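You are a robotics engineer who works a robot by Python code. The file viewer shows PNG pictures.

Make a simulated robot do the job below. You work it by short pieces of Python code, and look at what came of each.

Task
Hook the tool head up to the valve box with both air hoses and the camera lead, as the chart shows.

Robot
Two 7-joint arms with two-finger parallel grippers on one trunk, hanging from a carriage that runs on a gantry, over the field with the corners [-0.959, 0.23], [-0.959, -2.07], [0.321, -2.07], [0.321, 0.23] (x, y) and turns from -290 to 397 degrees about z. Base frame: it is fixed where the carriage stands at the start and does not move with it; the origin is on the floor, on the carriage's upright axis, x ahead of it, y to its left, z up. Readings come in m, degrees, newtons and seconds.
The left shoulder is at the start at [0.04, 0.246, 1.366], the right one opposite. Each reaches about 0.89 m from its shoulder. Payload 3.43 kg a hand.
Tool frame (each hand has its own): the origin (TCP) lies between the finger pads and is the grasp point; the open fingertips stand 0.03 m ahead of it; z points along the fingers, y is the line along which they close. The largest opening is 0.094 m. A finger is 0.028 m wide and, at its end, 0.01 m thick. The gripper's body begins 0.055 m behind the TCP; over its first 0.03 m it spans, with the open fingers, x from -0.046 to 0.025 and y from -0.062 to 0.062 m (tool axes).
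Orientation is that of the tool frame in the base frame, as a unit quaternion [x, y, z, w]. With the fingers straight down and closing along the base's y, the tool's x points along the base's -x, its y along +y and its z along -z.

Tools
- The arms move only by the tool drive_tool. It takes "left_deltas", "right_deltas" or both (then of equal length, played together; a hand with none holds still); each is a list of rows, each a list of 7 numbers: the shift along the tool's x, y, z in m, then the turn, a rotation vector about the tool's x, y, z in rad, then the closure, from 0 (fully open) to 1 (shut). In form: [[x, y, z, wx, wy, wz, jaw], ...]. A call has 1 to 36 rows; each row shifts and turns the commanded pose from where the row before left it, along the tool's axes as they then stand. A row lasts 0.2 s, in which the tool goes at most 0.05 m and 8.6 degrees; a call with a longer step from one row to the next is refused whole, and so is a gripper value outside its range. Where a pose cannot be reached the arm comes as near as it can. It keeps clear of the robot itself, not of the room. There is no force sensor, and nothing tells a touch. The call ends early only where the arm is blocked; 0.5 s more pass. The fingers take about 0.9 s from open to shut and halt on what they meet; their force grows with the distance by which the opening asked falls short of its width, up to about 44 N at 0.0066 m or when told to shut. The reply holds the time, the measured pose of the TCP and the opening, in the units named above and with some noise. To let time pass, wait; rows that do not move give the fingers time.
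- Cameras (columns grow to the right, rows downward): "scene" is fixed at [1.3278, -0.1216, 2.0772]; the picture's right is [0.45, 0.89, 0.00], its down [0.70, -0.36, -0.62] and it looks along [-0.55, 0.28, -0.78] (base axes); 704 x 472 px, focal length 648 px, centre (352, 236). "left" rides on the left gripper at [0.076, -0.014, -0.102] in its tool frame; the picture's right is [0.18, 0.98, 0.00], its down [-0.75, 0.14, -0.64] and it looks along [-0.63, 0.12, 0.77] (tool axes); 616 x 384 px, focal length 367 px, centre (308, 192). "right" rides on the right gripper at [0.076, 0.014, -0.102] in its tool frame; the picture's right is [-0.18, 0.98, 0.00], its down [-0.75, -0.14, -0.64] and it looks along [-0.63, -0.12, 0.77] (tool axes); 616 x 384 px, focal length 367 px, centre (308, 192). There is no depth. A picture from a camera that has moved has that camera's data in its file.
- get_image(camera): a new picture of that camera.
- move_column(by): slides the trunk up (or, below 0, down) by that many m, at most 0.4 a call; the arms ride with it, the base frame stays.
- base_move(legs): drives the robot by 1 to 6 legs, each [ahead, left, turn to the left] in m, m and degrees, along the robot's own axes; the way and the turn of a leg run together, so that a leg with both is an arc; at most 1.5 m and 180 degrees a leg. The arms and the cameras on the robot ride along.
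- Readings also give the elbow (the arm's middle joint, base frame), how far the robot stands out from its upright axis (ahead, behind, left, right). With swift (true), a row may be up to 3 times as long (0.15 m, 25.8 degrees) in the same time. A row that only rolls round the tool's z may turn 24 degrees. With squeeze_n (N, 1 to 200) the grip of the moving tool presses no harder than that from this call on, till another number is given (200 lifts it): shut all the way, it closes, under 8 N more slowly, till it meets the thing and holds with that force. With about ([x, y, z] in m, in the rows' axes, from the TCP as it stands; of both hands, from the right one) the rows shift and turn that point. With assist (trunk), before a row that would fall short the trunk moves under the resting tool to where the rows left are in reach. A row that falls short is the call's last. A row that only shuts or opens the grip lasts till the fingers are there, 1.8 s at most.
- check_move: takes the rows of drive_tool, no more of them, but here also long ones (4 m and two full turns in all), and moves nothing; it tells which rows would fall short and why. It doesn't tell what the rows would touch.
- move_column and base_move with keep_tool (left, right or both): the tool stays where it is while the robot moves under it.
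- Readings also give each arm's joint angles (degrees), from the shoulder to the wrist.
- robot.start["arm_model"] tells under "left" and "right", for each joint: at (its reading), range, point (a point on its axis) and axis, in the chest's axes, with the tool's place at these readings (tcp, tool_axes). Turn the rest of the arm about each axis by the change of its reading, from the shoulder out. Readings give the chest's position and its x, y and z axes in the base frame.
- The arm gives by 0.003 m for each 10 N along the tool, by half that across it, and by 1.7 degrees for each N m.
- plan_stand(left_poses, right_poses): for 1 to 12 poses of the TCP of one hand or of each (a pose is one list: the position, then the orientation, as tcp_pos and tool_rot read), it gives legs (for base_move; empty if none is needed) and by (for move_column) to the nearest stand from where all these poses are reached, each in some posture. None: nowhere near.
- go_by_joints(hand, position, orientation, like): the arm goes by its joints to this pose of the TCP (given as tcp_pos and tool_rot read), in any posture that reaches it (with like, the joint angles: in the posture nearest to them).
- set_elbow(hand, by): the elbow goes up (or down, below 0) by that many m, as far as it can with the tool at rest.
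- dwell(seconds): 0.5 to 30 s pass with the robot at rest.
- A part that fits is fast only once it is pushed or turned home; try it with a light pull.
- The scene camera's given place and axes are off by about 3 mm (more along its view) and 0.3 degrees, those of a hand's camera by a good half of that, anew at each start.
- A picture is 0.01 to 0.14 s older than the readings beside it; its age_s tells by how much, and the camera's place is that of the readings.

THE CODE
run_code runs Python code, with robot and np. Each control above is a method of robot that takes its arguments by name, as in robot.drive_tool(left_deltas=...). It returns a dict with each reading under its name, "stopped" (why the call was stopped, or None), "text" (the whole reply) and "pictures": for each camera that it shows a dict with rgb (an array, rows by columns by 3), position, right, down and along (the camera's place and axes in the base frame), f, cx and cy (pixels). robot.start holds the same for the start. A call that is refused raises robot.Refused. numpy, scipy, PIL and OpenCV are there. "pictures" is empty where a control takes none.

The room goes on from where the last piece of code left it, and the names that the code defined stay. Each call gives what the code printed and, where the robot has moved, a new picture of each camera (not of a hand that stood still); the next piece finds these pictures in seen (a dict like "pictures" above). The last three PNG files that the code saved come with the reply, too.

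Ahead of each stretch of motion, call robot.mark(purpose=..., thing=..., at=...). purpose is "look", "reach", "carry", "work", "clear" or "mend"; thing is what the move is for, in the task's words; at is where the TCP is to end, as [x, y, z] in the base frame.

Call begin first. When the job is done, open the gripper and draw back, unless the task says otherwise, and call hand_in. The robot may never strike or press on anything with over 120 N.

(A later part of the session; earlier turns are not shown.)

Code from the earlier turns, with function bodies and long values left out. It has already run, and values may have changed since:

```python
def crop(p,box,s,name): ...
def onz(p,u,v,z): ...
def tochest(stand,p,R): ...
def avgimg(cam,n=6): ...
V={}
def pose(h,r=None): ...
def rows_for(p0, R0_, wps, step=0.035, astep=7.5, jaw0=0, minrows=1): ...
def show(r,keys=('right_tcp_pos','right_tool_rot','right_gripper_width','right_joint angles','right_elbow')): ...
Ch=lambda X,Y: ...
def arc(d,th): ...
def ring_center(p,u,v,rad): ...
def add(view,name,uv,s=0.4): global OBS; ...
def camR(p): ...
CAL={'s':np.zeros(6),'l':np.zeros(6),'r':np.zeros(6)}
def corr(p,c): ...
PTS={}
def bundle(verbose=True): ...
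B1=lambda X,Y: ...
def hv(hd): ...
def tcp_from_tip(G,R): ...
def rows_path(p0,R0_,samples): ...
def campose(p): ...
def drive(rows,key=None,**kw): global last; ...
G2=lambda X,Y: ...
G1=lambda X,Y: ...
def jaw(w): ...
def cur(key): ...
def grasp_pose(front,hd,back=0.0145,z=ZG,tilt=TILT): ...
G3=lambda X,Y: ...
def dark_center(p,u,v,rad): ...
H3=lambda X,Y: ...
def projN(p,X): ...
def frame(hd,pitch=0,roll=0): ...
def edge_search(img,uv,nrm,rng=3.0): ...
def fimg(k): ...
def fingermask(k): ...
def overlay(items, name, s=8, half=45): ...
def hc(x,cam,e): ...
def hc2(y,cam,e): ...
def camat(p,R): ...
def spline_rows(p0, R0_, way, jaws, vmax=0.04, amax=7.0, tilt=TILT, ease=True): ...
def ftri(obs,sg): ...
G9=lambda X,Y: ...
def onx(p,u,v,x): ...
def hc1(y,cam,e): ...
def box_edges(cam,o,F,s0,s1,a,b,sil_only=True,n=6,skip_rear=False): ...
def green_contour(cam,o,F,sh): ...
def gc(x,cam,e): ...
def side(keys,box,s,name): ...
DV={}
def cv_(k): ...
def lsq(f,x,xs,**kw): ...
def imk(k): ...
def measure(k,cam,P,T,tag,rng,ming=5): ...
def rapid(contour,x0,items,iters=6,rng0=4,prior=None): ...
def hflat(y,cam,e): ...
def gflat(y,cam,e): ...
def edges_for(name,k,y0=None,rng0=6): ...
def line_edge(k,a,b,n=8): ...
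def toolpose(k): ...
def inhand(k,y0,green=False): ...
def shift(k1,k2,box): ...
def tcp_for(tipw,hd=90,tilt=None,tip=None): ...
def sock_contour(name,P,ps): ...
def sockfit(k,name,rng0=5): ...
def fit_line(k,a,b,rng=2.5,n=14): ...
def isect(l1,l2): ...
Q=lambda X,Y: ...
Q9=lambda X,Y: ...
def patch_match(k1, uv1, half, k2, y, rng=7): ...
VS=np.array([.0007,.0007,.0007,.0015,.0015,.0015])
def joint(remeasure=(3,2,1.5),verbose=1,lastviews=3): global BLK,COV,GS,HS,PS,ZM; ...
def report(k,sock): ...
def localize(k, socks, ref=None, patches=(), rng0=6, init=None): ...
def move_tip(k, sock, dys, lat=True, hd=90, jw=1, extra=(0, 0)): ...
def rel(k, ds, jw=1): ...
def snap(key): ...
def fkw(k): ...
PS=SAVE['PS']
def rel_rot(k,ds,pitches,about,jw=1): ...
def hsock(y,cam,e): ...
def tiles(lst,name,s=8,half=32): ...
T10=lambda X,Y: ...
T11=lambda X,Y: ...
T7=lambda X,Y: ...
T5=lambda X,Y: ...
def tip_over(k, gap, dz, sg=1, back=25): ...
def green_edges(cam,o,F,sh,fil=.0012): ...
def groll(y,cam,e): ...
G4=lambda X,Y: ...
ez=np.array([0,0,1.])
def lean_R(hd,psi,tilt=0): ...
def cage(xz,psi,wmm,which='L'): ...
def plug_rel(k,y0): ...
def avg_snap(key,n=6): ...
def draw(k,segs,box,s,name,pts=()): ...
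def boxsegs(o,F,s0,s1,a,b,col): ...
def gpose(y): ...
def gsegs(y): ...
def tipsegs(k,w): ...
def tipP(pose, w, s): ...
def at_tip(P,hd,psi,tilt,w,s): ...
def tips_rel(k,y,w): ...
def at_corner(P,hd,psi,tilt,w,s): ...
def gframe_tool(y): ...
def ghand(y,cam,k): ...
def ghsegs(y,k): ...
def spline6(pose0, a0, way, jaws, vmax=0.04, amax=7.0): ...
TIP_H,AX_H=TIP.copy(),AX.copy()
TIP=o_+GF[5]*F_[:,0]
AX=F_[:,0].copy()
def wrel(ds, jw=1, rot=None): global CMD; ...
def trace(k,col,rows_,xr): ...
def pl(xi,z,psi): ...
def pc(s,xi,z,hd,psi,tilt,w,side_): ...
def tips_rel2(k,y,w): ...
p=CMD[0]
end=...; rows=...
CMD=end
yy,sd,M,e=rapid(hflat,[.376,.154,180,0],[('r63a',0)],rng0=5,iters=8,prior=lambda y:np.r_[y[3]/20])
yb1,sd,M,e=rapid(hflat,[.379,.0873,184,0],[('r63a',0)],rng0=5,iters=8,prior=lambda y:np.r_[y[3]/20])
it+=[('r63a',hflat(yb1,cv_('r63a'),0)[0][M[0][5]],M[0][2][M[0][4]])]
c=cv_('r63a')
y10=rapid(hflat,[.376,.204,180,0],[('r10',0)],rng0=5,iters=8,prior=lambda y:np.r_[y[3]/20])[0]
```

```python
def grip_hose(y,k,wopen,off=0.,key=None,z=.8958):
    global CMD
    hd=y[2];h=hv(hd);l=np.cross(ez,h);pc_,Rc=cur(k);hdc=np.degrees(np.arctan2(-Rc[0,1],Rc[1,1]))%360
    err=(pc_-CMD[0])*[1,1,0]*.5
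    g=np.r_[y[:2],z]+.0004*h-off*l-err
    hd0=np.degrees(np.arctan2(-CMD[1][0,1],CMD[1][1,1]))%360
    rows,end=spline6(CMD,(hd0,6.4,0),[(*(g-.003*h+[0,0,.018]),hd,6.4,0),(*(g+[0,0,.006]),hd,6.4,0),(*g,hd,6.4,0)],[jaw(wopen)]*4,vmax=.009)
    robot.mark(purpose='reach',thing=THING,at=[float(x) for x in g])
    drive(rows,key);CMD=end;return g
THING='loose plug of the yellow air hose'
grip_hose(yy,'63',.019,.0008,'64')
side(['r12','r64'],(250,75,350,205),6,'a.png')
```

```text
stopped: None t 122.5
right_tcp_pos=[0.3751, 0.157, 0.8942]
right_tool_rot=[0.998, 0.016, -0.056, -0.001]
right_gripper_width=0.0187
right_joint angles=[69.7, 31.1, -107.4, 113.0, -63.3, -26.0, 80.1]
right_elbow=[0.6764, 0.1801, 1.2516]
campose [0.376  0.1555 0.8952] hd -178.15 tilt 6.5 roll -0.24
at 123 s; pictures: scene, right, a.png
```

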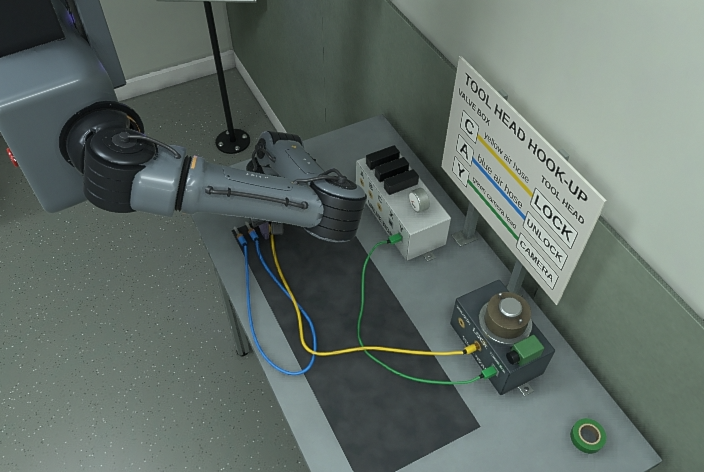

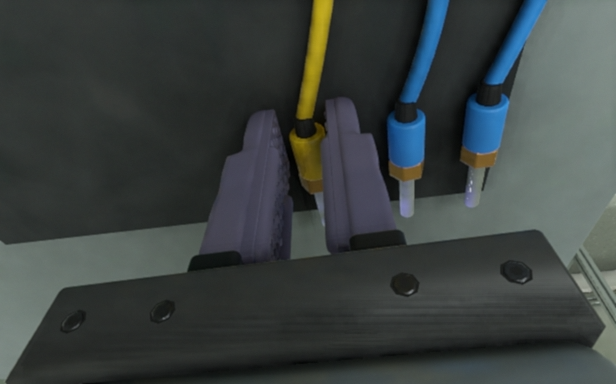

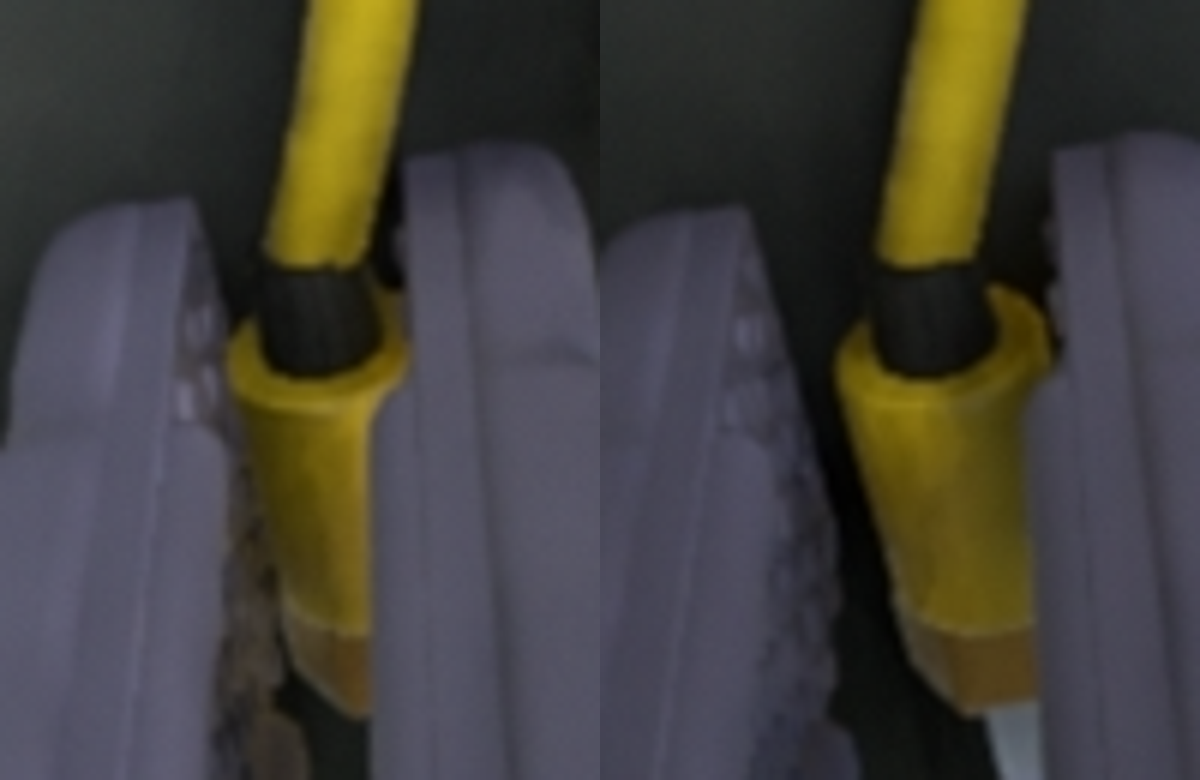

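```python
drive([[0,0,0,0,0,0,1.0]],'65')
c=cv_('r65')
for nm,uv in (('b2',(406,122)),('b1',(488,106))):
    a=onz(c,*uv,.872);y,sd,M,e=rapid(hflat,[a[0],a[1],181,0],[('r65',0)],rng0=6,iters=9,prior=lambda y:np.r_[y[3]/20]);print(nm,y,e,M[0][4].sum());globals()['y'+nm]=y
side(['r12','r65'],(250,75,350,205),6,'a.png')
print([shift('r12','r65',b) for b in [(286,116,316,146),(294,172,311,196)]])
```

```text
stopped: None t 123.5
right_tcp_pos=[0.3753, 0.1571, 0.8941]
right_tool_rot=[0.998, 0.016, -0.056, -0.002]
right_gripper_width=0.0122
right_joint angles=[69.7, 31.1, -107.4, 113.0, -63.3, -26.0, 80.1]
right_elbow=[0.6764, 0.1801, 1.2516]
campose [0.3761 0.1555 0.8952] hd -178.15 tilt 6.49 roll -0.23
b2 [  0.3768   0.1131 176.0663   5.9865] 0.41967843309456415 28
b1 [  0.379    0.0863 183.3716  -9.4164] 0.20656135651434446 54
[array([-0.1 ,  0.34]), array([0.18, 0.09])]
at 123 s; pictures: scene, right, a.png
```

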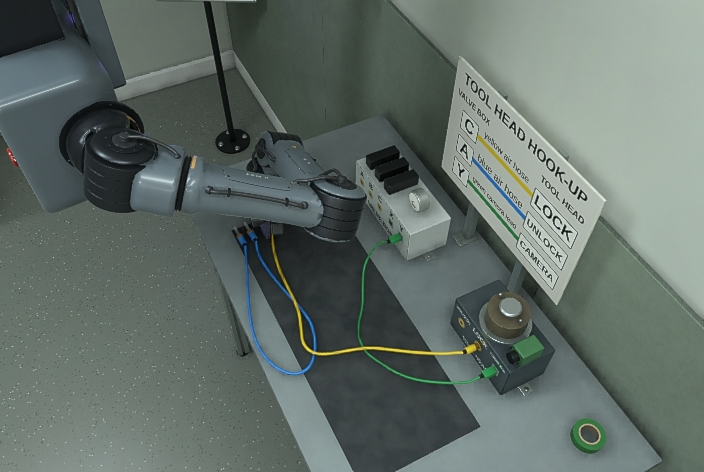

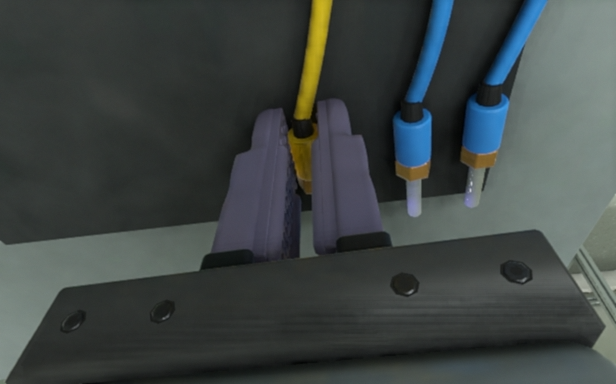

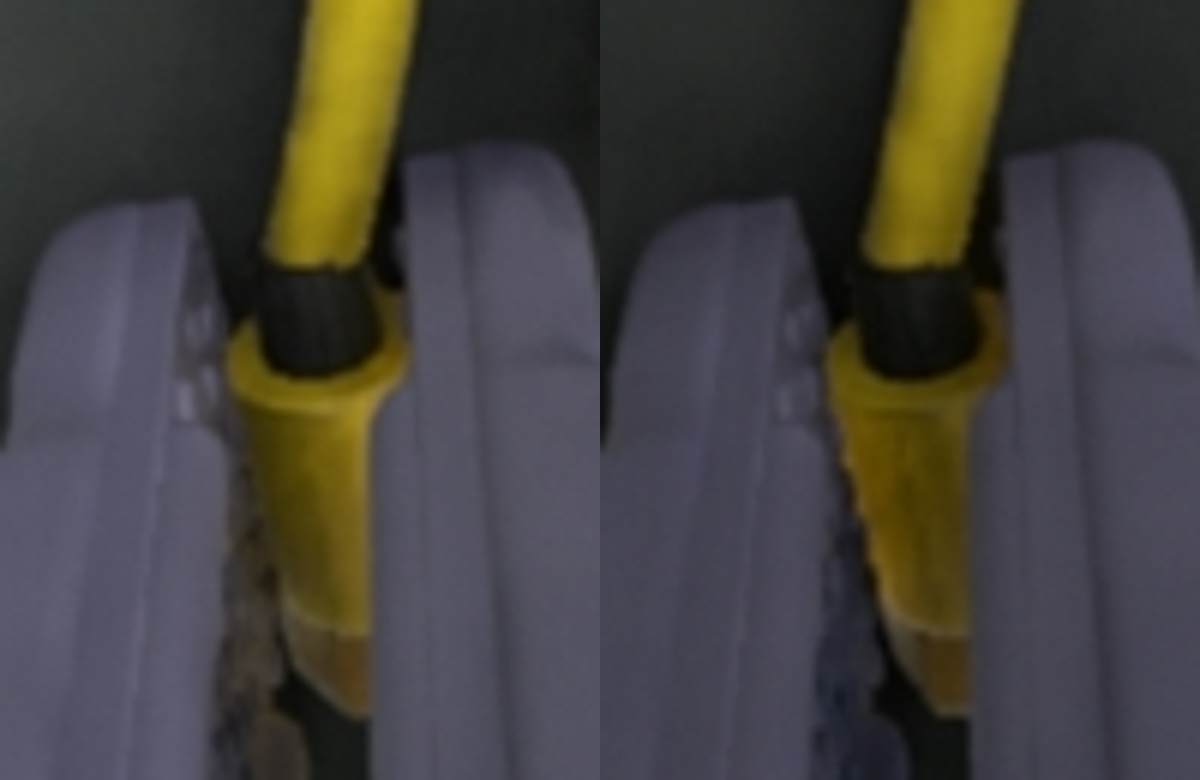

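```python
TIP_G,AX_G=TIP.copy(),AX.copy();TIP,AX=TIP_H.copy(),AX_H.copy()
pe,Re=tcp_for(PTS['C']+[-.0005,-.012,0],90,6.3);pe[2]=.9412;print(pe)
rows,end=spline6(CMD,(182.3,6.4,0),[(0.376,0.158,0.922,180,6.4,0),(0.405,0.215,0.948,143,6.4,0),(0.447,0.29,0.947,99,6.3,0),(pe[0]-.0005,pe[1]-.012,pe[2]+.001,90,6.3,0),(*pe,90,6.3,0)],[1]*6)
print(len(rows),robot.check_move(right_deltas=rows)['text'])
robot.mark(purpose='carry',thing='yellow air hose plug to valve C',at=[float(x) for x in end[0]])
drive(rows,'66');CMD=end
crop(V['r66'],(240,85,360,265),5.5,'a.png')
```

```text
[0.456  0.3366 0.9412]
17 every row is in reach
stopped: None t 127.2
right_tcp_pos=[0.4568, 0.3379, 0.9399]
right_tool_rot=[-0.704, 0.708, 0.038, 0.038]
right_gripper_width=0.0122
right_joint angles=[73.1, 35.8, -94.7, 91.3, -72.2, -19.3, 148.8]
right_elbow=[0.6995, 0.179, 1.2782]
campose [0.457  0.3365 0.941 ] hd 89.88 tilt 6.31 roll 0.07
at 127 s; pictures: scene, right, a.png
```

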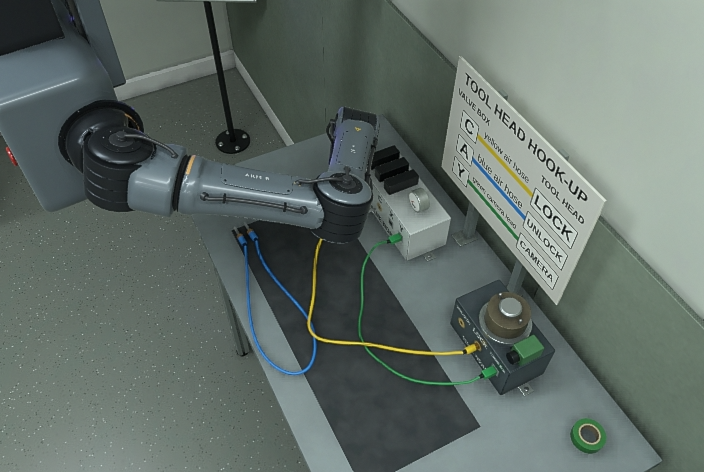

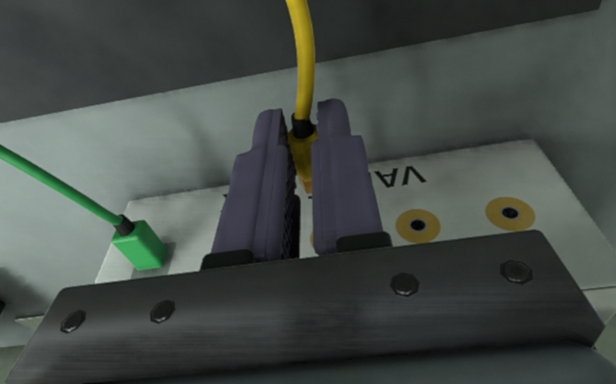

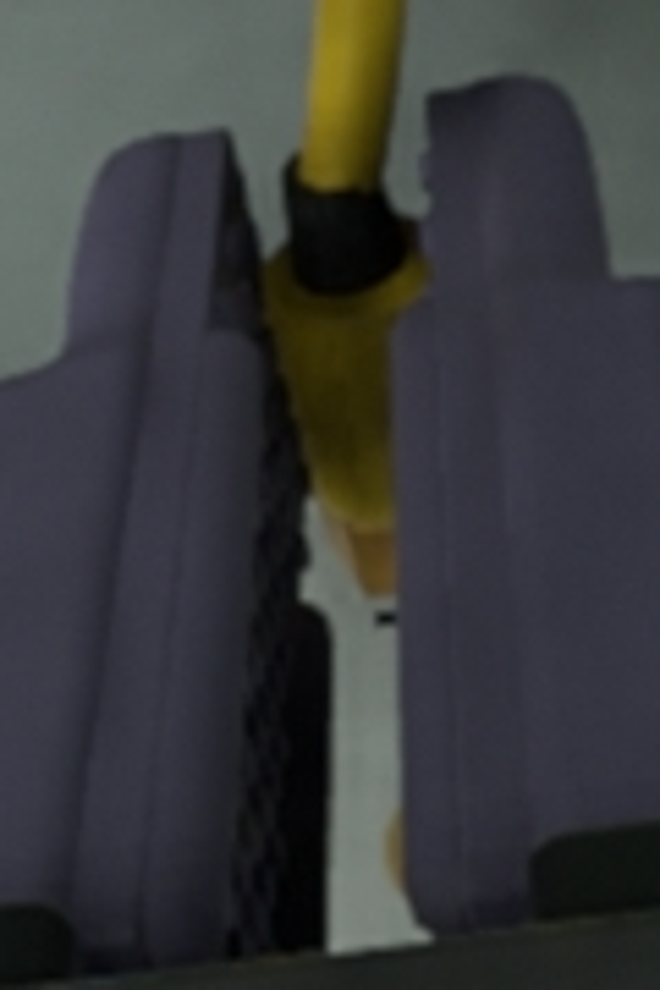

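```python
DVm=np.mean([DV['r%d'%i] for i in list(range(14,32))+list(range(44,52))],0);print((DVm*1e3).round(2))
VV={'r58':'CXY','r59':'CXY','r60':'CXY','r61':'CX','r62':'CX','r66':'ABC','r52a':'C','r56':'AB'}
def valve_fit(VV,x0=None):
    ks=list(VV);names='ABCXY'
    x=np.r_[[PTS[n][0] for n in names],0.4048,0,0.9166,np.tile(DVm,len(ks))]
    def pts(x):return {n:np.array([x[i],x[5]+x[6]*(x[i]-.46)/.1,x[7]]) for i,n in enumerate(names)}
    def cam(x,j):return corr(corr(V[ks[j]],x[8+6*j:14+6*j]),CAL['r'])
    for it in range(6):
        M=[];P_=pts(x)
        for j,k in enumerate(ks):
            for n in VV[k]:
                P,T,tag=sock_contour(n,P_[n],PS);M.append((j,n,*measure(k,cam(x,j),P,T,tag,max(1.5,5*.65**it),ming=8)))
        def f(x):
            P_=pts(x);cs=[cam(x,j) for j in range(len(ks))]
            r=[((projN(cs[j],sock_contour(n,P_[n],PS)[0])-q)*nr).sum(1)[ok]/.4 for j,n,q,nr,ok in M]
            return np.concatenate(r+[(x[8:]-np.tile(DVm,len(ks)))/np.tile(VS,len(ks))])
        x,sd,fun=lsq(f,x,np.full(len(x),1e-3),nf=6)
    print((x[:8]*1e3).round(2),(sd[:8]*1e3).round(2),'rms',np.sqrt(np.mean(fun**2)))
    for j,k in enumerate(ks):print(k,((x[8+6*j:14+6*j])*1e3).round(2),[int(m[4].sum()) for m in M if m[0]==j])
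    return pts(x),{k:x[8+6*j:14+6*j] for j,k in enumerate(ks)}
Pn,Dn=valve_fit(VV)
```

```text
[ 0.49 -1.48  0.45 -0.68 -0.24 -0.58]
[364.83 410.27 455.51 510.8  555.88 405.59  -0.41 915.84] [0.38 0.35 0.32 0.31 0.32 0.35 0.11 0.32] rms 0.8371976040290742
r58 [ 0.63 -1.71  1.41 -0.27 -0.1  -0.38] [48, 32, 10]
r59 [ 0.52 -1.68  0.51 -0.55  0.23 -1.19] [48, 32, 5]
r60 [ 0.89 -1.68 -0.17 -0.52 -0.29 -1.06] [48, 32, 7]
r61 [-0.28 -0.91  0.48 -0.99 -0.35 -1.61] [48, 32]
r62 [ 0.17 -1.15 -0.01 -0.87  0.15 -1.15] [48, 32]
r66 [ 0.65 -1.39  0.55 -0.58  0.    0.18] [43, 41, 7]
r52a [ 0.44 -1.08 -0.05 -1.25 -0.47 -0.92] [35]
r56 [ 1.06 -1.96  1.29 -1.24  0.5   0.73] [48, 48]
at 127 s; pictures: none, as the robot has not moved
```

```python
PTS_old={n:PTS[n].copy() for n in 'ABCXY'};PTS.update(Pn)
TIP,AX=TIP_G,AX_G
for k in ['r60','r61','r62']:localize(k,['C','X'],init=Dn[k]);report(k,'Y')
TIP,AX=TIP_H,AX_H
localize('r66',['A','B','C'],init=Dn['r66']);report('r66','C')
for k in ['r14','r18','r19','r20','r21','r22','r23','r24','r25','r26','r27','r28','r29','r30']:report(k,'LOCK')
print([shift('r12','r66',b) for b in [(286,116,316,146),(294,172,311,192)]],[shift('r14','r66',b) for b in [(286,116,316,146),(294,172,311,192)]])
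side(['r12','r14','r65','r66'],(280,105,325,205),9,'a.png')
```

```text
loc r60 [ 0.87 -1.48  0.09  0.55  0.57 -1.51] n [48, 32] 0 rms 0.99 patch res []
r60 tip [0.556  0.4121 0.9161] tip-socket mm [0.09 6.95 0.27] axis hd 90.06 pitch -0.3 roll 0.02
loc r61 [-0.31 -0.72  0.5   0.21 -0.19 -1.65] n [48, 32] 0 rms 1.02 patch res []
r61 tip [0.556  0.419  0.9159] tip-socket mm [ 0.08 13.84  0.08] axis hd 90.06 pitch -0.25 roll 0.19
loc r62 [ 0.11 -0.97 -0.01  0.26  0.43 -1.16] n [47, 32] 0 rms 0.96 patch res []
r62 tip [0.556  0.4188 0.9162] tip-socket mm [ 0.11 13.66  0.38] axis hd 89.82 pitch 0.11 roll -0.02
loc r66 [ 0.59 -1.14  0.53  0.74  0.3   0.2 ] n [43, 41, 7] 0 rms 0.73 patch res []
r66 tip [0.4563 0.393  0.9157] tip-socket mm [  0.8  -12.56  -0.09] axis hd 89.89 pitch -0.09 roll 0.1
r14 tip [0.8696 0.3909 0.9159] tip-socket mm [ -1.32 -13.13  -0.89] axis hd 89.7 pitch -0.06 roll -0.22
r18 tip [0.8693 0.3938 0.9159] tip-socket mm [ -1.54 -10.27  -0.86] axis hd 90.01 pitch -0.07 roll -0.09
r19 tip [0.8711 0.4025 0.9168] tip-socket mm [ 0.19 -1.6   0.04] axis hd 90.0 pitch -0.03 roll -0.11
r20 tip [0.8709 0.4071 0.9151] tip-socket mm [ 0.01  3.   -1.7 ] axis hd 90.0 pitch -0.44 roll -0.14
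r21 tip [0.8707 0.4094 0.9145] tip-socket mm [-0.18  5.32 -2.3 ] axis hd 90.01 pitch -0.24 roll -0.12
r22 tip [0.8708 0.4157 0.9141] tip-socket mm [-0.1  11.66 -2.63] axis hd 90.13 pitch -0.25 roll -0.05
r23 tip [0.8708 0.4234 0.9142] tip-socket mm [-0.07 19.32 -2.6 ] axis hd 90.2 pitch -0.55 roll 0.01
r24 tip [0.8708 0.4242 0.9141] tip-socket mm [-0.07 20.16 -2.66] axis hd 90.22 pitch -0.73 roll 0.02
r25 tip [0.8708 0.4274 0.9142] tip-socket mm [-0.06 23.33 -2.59] axis hd 90.23 pitch -0.87 roll 0.03
r26 tip [0.8708 0.4308 0.9142] tip-socket mm [-0.08 26.72 -2.55] axis hd 90.22 pitch -0.85 roll 0.01
r27 tip [0.8708 0.4334 0.9143] tip-socket mm [-0.08 29.31 -2.46] axis hd 90.2 pitch -0.72 roll 0.09
r28 tip [0.8707 0.4343 0.9144] tip-socket mm [-0.12 30.24 -2.35] axis hd 90.3 pitch -0.19 roll 0.17
r29 tip [0.8707 0.4344 0.9144] tip-socket mm [-0.13 30.35 -2.36] axis hd 90.35 pitch -0.19 roll 0.22
r30 tip [0.8707 0.4344 0.9149] tip-socket mm [-0.17 30.33 -1.92] axis hd 90.15 pitch 0.26 roll -0.18
[array([4.74, 1.93]), array([-6.75, -1.79])] [array([-0.12, -0.19]), array([-0.59,  1.31])]
at 127 s; pictures: a.png
```

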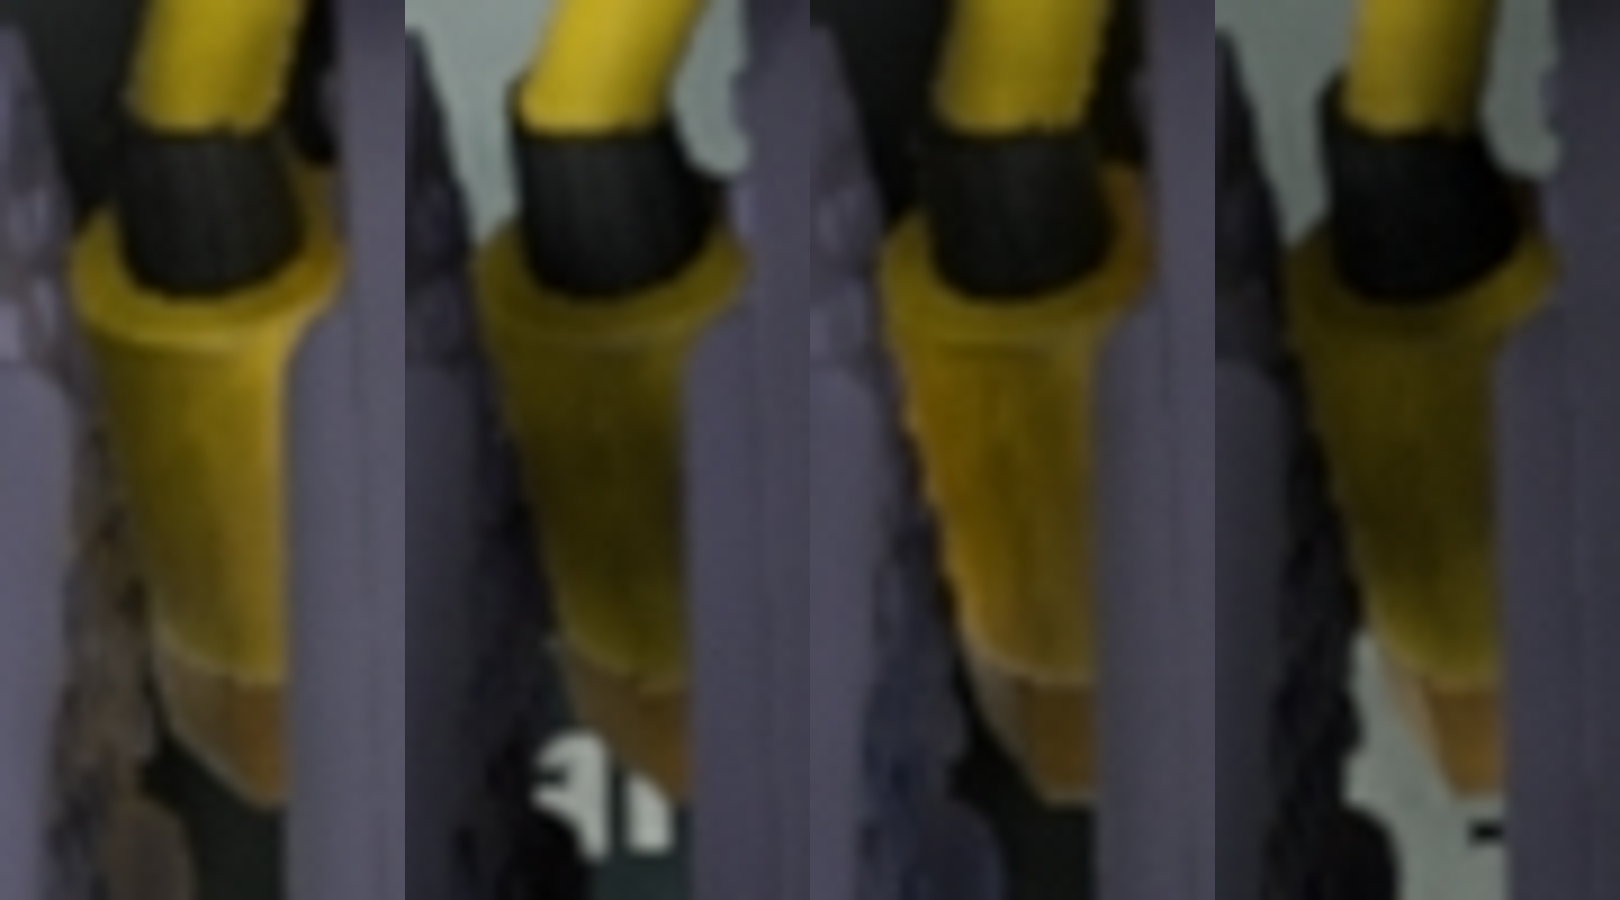

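```python
robot.mark(purpose='work',thing='yellow air hose plug into valve C',at=[.4555,.378,.94])
drive(wrel([(-.7,5,-.9),(-.2,4.5,-.2),(0,3.5,0),(0,3,0),(0,2.5,0)]),'67')
localize('r67',['A','B','C'],init=DVm);report('r67','C');print(CMD[0])
```

```text
stopped: None t 128.9
right_tcp_pos=[0.4562, 0.355, 0.9382]
right_tool_rot=[-0.705, 0.707, 0.039, 0.038]
right_gripper_width=0.0122
right_joint angles=[73.4, 34.3, -94.4, 86.8, -71.7, -18.0, 145.9]
right_elbow=[0.6928, 0.1854, 1.2774]
campose [0.4566 0.3562 0.9402] hd 89.77 tilt 6.25 roll 0.06
loc r67 [ 0.51 -1.99 -0.39 -0.    0.96 -0.21] n [48, 48, 8] 0 rms 0.78 patch res []
r67 tip [0.4557 0.4116 0.915 ] tip-socket mm [ 0.23  5.96 -0.89] axis hd 89.82 pitch -0.1 roll 0.08
[0.4551 0.3551 0.9401]
at 129 s; pictures: scene, right
```

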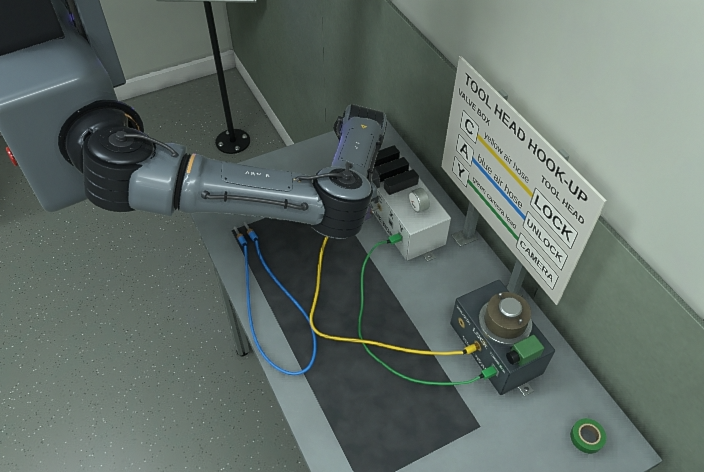

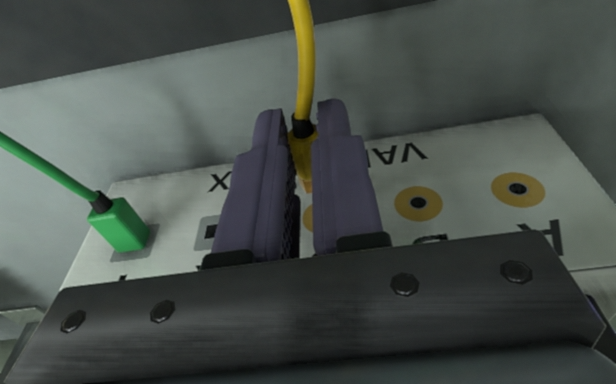

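```python
drive(wrel([(0,3.5,0),(0,4.5,0),(0,4.5,0),(0,4,.2),(0,4,.2),(0,3.5,.2),(0,3.5,0),(0,3,0)],rot=[(0,0,0),(0,0,0),(.1,0,0),(.2,0,0),(.2,0,0),(.2,0,0),(.1,0,0),(.1,0,0)]),'68')
localize('r68',['A','B'],init=DVm);report('r68','C');print(CMD[0])
side(['r28','r68'],(280,150,340,230),11,'a.png')
```

```text
stopped: None t 131.2
right_tcp_pos=[0.4556, 0.3786, 0.938]
right_tool_rot=[-0.705, 0.707, 0.038, 0.038]
right_gripper_width=0.0122
right_joint angles=[74.0, 31.8, -94.0, 80.4, -71.4, -16.2, 142.1]
right_elbow=[0.6757, 0.1901, 1.28]
campose [0.4549 0.3777 0.9396] hd 89.95 tilt 6.18 roll 0.07
loc r68 [-0.53 -0.69  0.1  -0.24  0.26  1.2 ] n [48, 48] 0 rms 0.97 patch res []
r68 tip [0.4553 0.4341 0.9149] tip-socket mm [-0.2  28.51 -0.96] axis hd 89.91 pitch -0.15 roll 0.12
[0.4551 0.3852 0.9398]
at 131 s; pictures: scene, right, a.png
```

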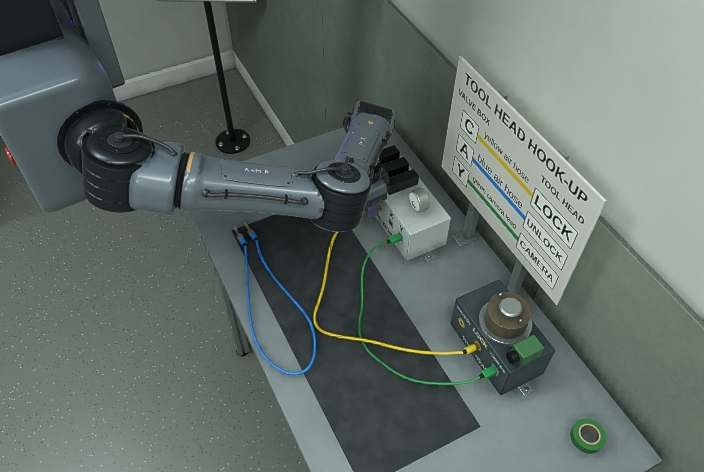

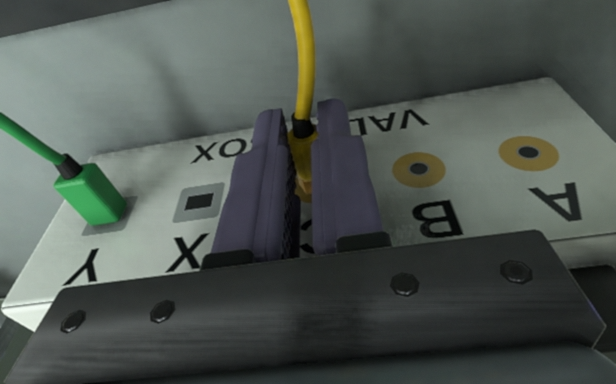

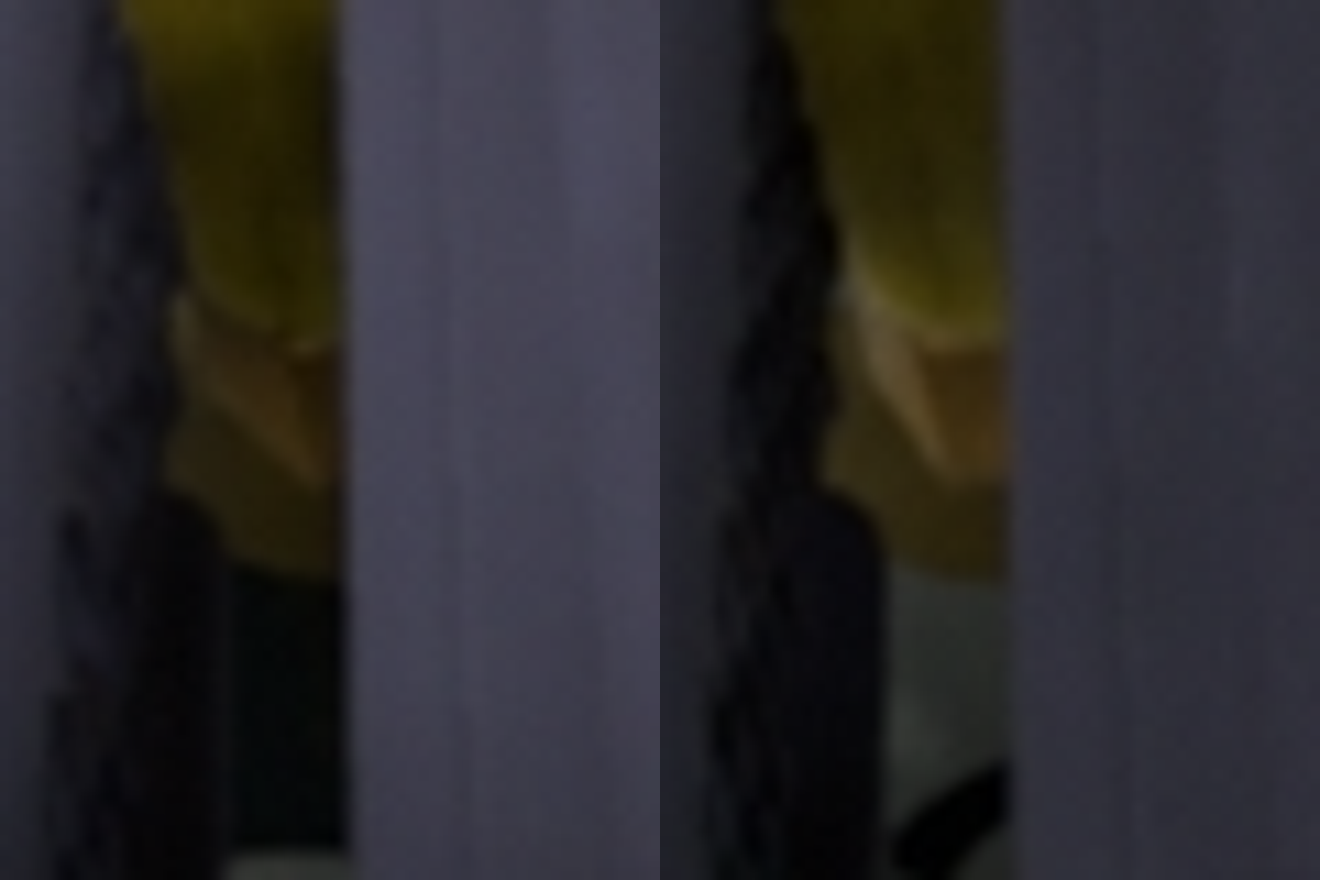

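```python
drive(wrel([(0,1.8,0),(0,1.7,0)],rot=[(.2,0,0),(.2,0,0)]),'69')
localize('r69',['A','B'],init=DVm);report('r69','C');print(shift('r68','r69',(385,145,470,240)),shift('r68','r69',(286,116,316,146)))
side(['r68','r69'],(280,150,340,230),11,'a.png')
```

```text
stopped: None t 131.9
right_tcp_pos=[0.4556, 0.3788, 0.9377]
right_tool_rot=[-0.706, 0.706, 0.039, 0.039]
right_gripper_width=0.0122
right_joint angles=[73.9, 31.8, -94.0, 80.5, -71.2, -16.5, 141.9]
right_elbow=[0.6757, 0.1901, 1.28]
campose [0.456  0.3783 0.939 ] hd 90.04 tilt 6.52 roll -0.06
loc r69 [ 0.4  -0.82 -0.45 -0.08  1.23  1.32] n [48, 48] 0 rms 0.99 patch res []
r69 tip [0.4553 0.4345 0.915 ] tip-socket mm [-0.25 28.92 -0.88] axis hd 90.03 pitch 0.19 roll 0.04
[0.13 0.01] [-0.02 -0.13]
at 132 s; pictures: scene, a.png
```

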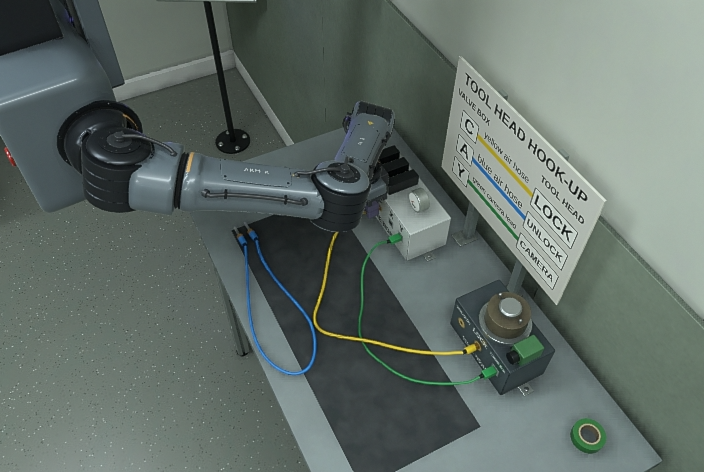

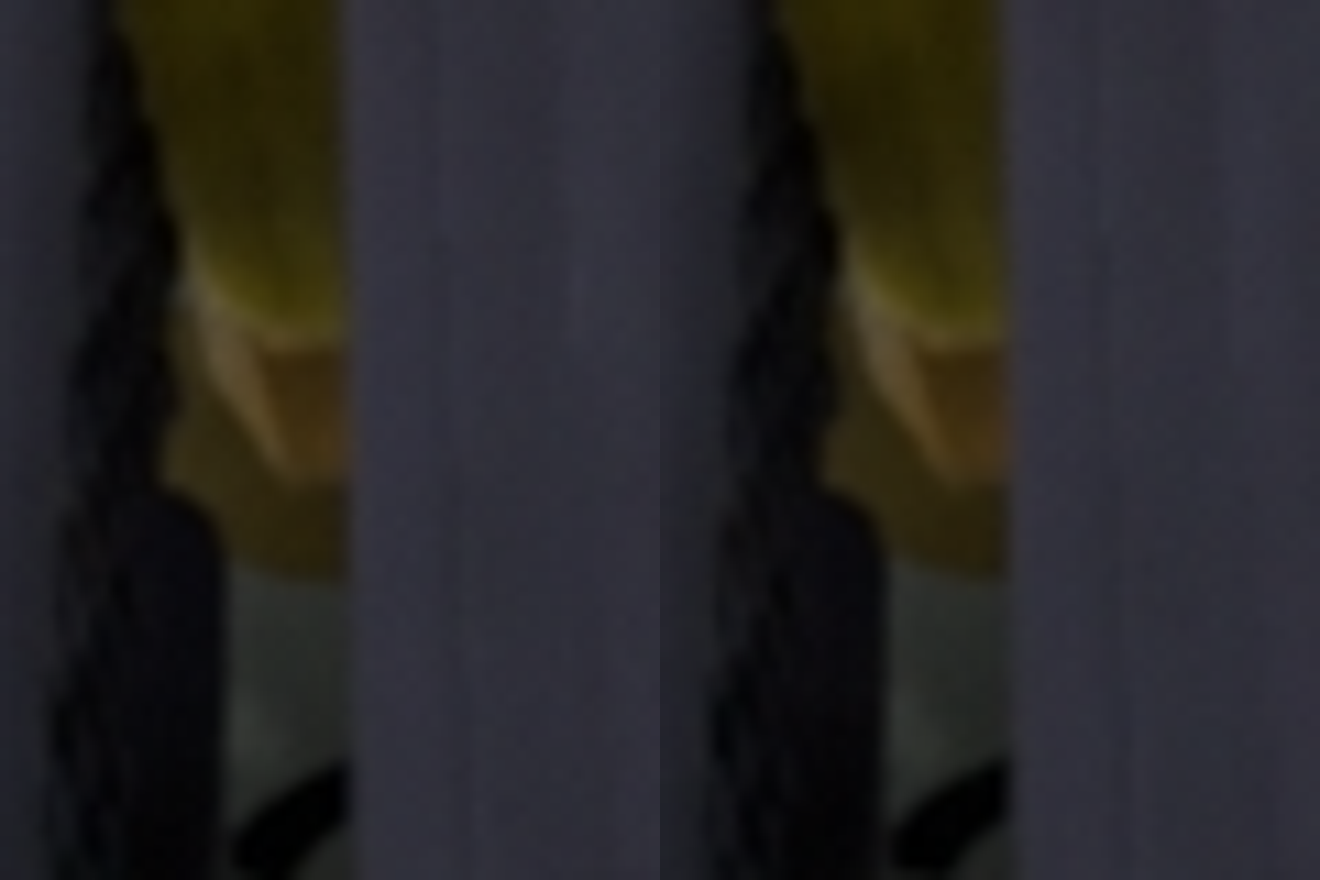

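```python
drive(wrel([(0,-5,0),(0,-5,0),(0,-2.6,0),(0,-1.7,0)],rot=[(-.6,0,0),(-.6,0,0),(-.2,0,0),(0,0,0)]),'70')
localize('r70',['A','B'],init=DVm);report('r70','C');print(shift('r69','r70',(385,145,470,240)),shift('r69','r70',(286,116,316,146)))
side(['r69','r70'],(280,150,340,230),11,'a.png')
crop(V['s70'],(222,215,300,290),11,'b.png')
cs=cv_('s70');print(onz(cs,254.5,238,.872),onz(cs,243.5,243,.872))
```

```text
stopped: None t 133.0
right_tcp_pos=[0.4555, 0.3789, 0.938]
right_tool_rot=[-0.705, 0.708, 0.038, 0.037]
right_gripper_width=0.0122
right_joint angles=[74.5, 32.1, -95.3, 81.2, -70.8, -15.7, 143.0]
right_elbow=[0.6774, 0.1902, 1.2844]
campose [0.4557 0.3772 0.9399] hd 89.77 tilt 6.22 roll 0.2
loc r70 [ 0.51 -0.51  0.88 -0.56  0.51  0.21] n [48, 48] 0 rms 0.99 patch res []
r70 tip [0.4553 0.4346 0.9149] tip-socket mm [-0.19 28.95 -0.94] axis hd 89.78 pitch -0.1 roll 0.22
[-0.15 -1.02] [0.06 0.02]
[0.3741 0.1154 0.872 ] [0.3764 0.0868 0.872 ]
at 133 s; pictures: scene, left, a.png, b.png
```

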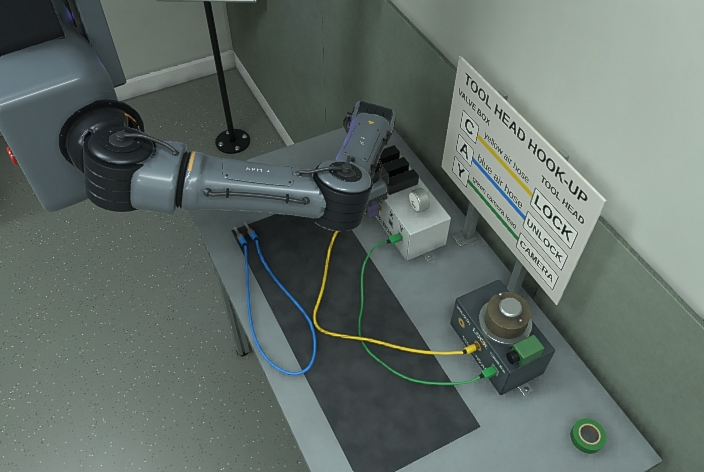

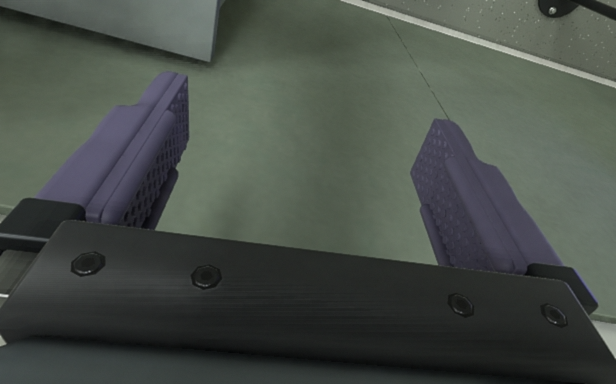

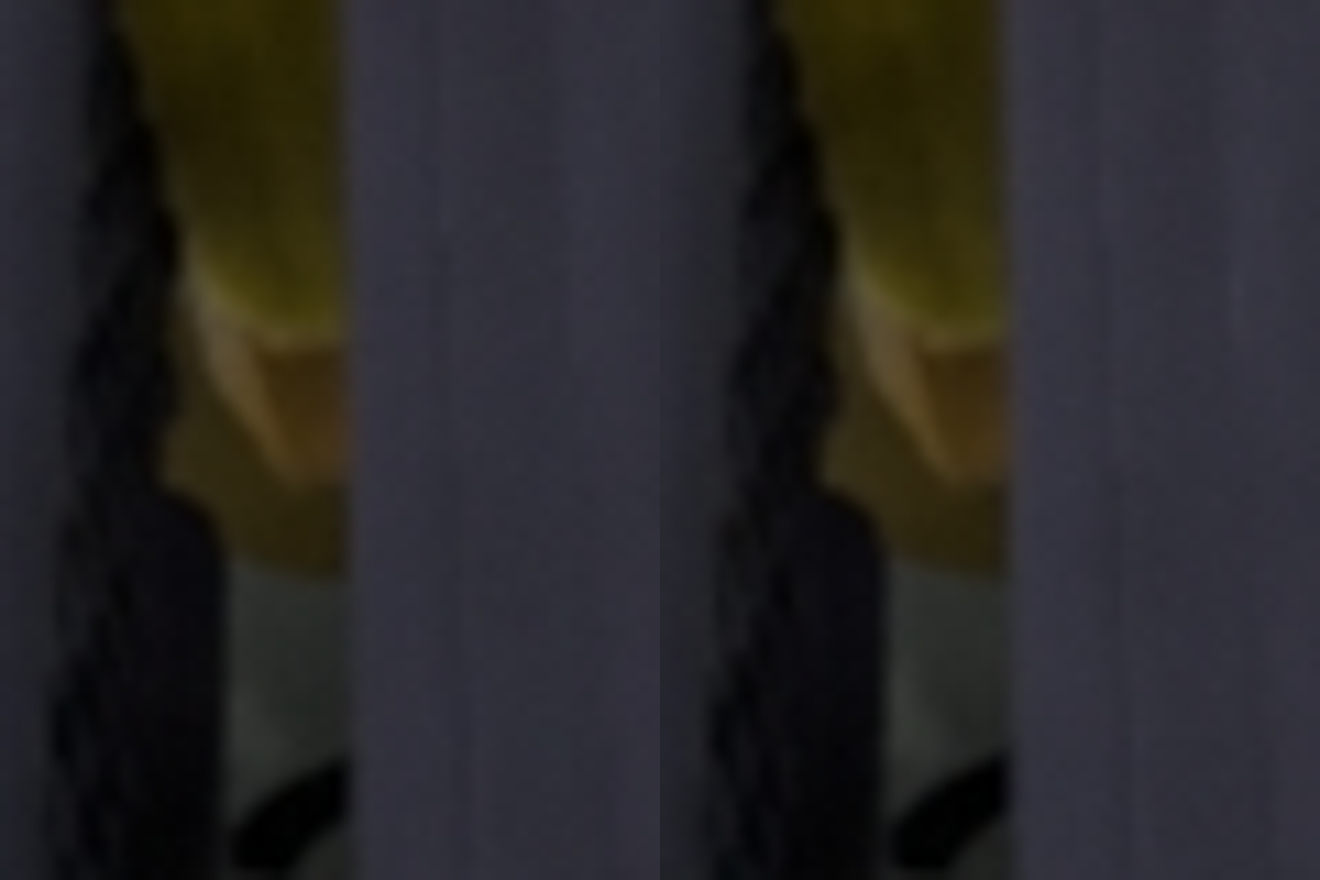

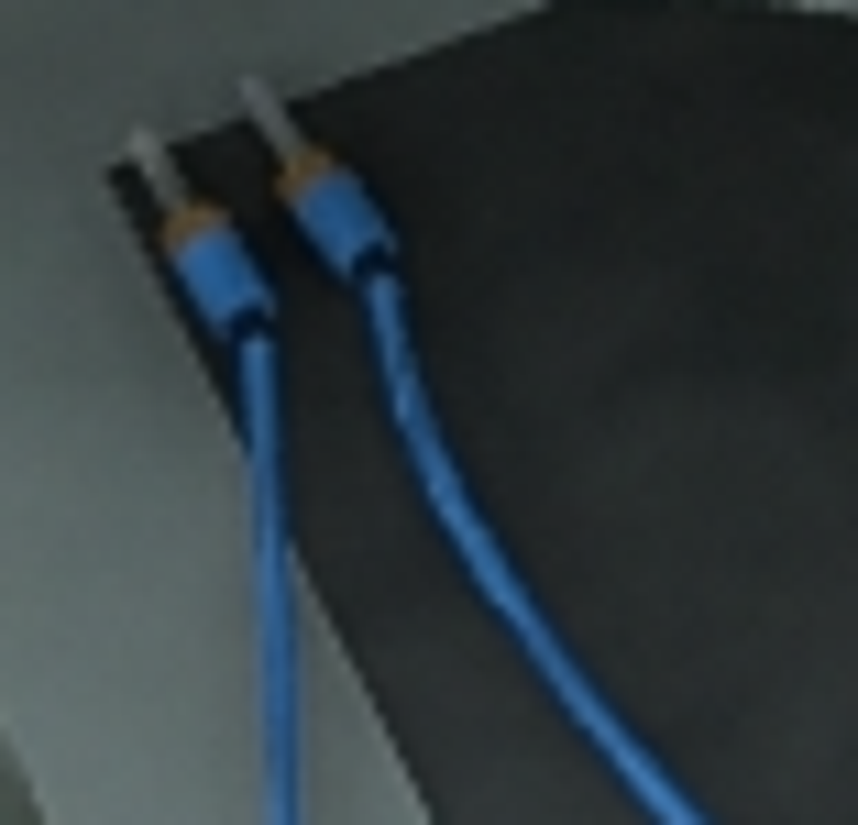

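```python
robot.mark(purpose='clear',thing='yellow air hose plug in valve C',at=[.45,.34,.985])
drive([[0,0,0,0,0,0,jaw(.032)]])
p=CMD[0]
rows,end=spline6(CMD,(90,6.2,0),[(p[0],p[1]-.012,p[2]+.024,90,6.4,0),(p[0]-.012,p[1]-.055,.988,103,6.4,0),(0.41,0.19,.978,153,6.4,0),(0.396,0.126,.946,175,6.4,0),(0.393,0.116,0.929,178,6.4,0)],[jaw(.032)]*2+[jaw(.03)]*4)
print(len(rows),robot.check_move(right_deltas=rows)['text'])
THING='inner plug of the blue air hose'
robot.mark(purpose='reach',thing=THING,at=[float(x) for x in end[0]])
drive(rows,'71');CMD=end
avg_snap('71a',6);c=cv_('r71a')
crop(V['r71a'],(220,60,440,250),5,'a.png')
```

```text
stopped: None t 133.8
right_tcp_pos=[0.4583, 0.3759, 0.9397]
right_tool_rot=[-0.705, 0.707, 0.039, 0.039]
right_gripper_width=0.0325
right_joint angles=[74.5, 32.4, -95.3, 82.0, -70.8, -16.1, 143.3]
right_elbow=[0.6806, 0.1924, 1.2833]
16 every row is in reach
stopped: None t 137.4
right_tcp_pos=[0.3938, 0.1171, 0.9258]
right_tool_rot=[0.998, -0.018, -0.057, -0.003]
right_gripper_width=0.0304
right_joint angles=[72.7, 34.2, -109.3, 124.3, -66.1, -28.7, 92.4]
right_elbow=[0.6927, 0.1805, 1.2684]
campose [0.3934 0.1164 0.9278] hd 177.86 tilt 6.55 roll -0.2
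pos sd [0. 0. 0.]
at 137 s; pictures: scene, right, a.png
```

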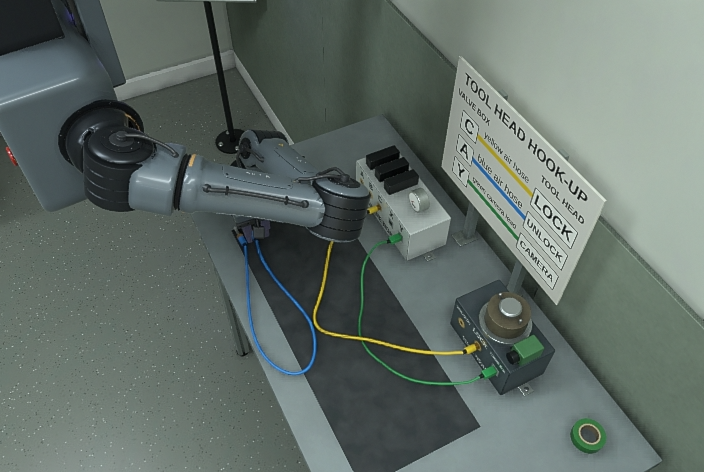

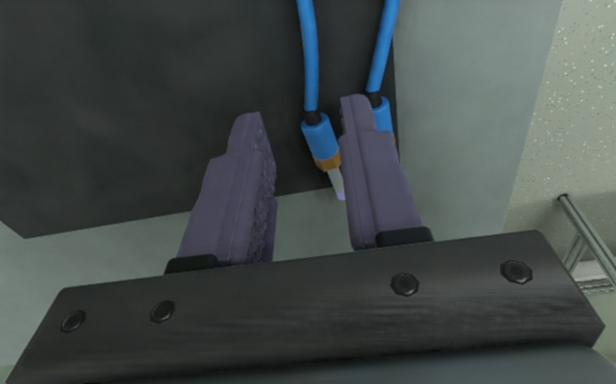

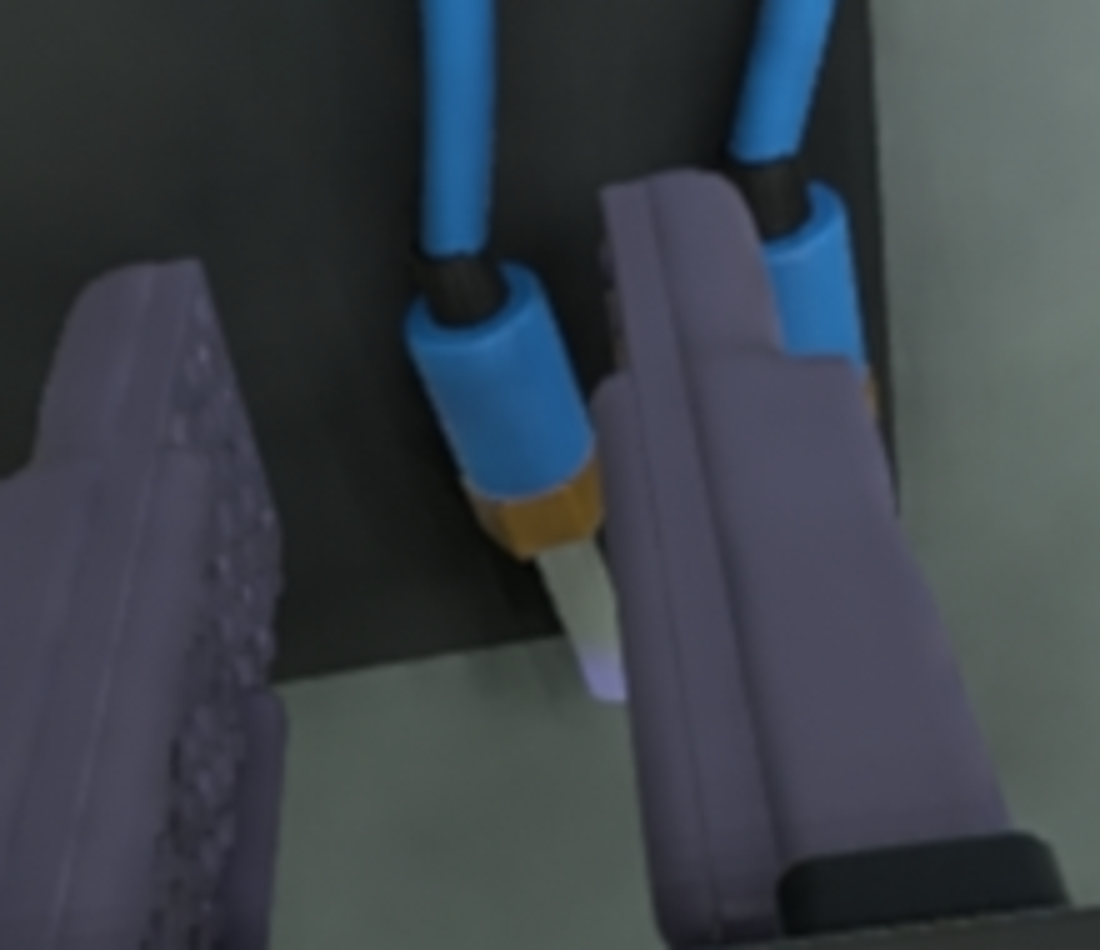

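```python
yb2,sd,M,e=rapid(hflat,[.376,.1145,183,0],[('r71a',0)],rng0=5,iters=8,prior=lambda y:np.r_[y[3]/20]);print(yb2,sd,e,M[0][4].sum())
print('b1 boot',onz(c,375,100,.872))
grip_hose(yb2,'71',.022,.0030,'72')
side(['r12','r72'],(250,75,350,205),6,'a.png')
```

```text
[  0.3751   0.1151 185.5845  -4.3198] [0.0001 0.     0.1198 2.4047] 0.10504281806312316 46
b1 boot [0.3806 0.085  0.872 ]
stopped: None t 139.0
right_tcp_pos=[0.3743, 0.1183, 0.8935]
right_tool_rot=[0.997, 0.049, -0.056, 0.001]
right_gripper_width=0.0224
right_joint angles=[70.4, 29.8, -111.7, 117.7, -61.8, -28.9, 81.8]
right_elbow=[0.6692, 0.1873, 1.2556]
campose [0.3747 0.1174 0.8962] hd -174.35 tilt 6.51 roll -0.24
at 139 s; pictures: scene, right, a.png
```

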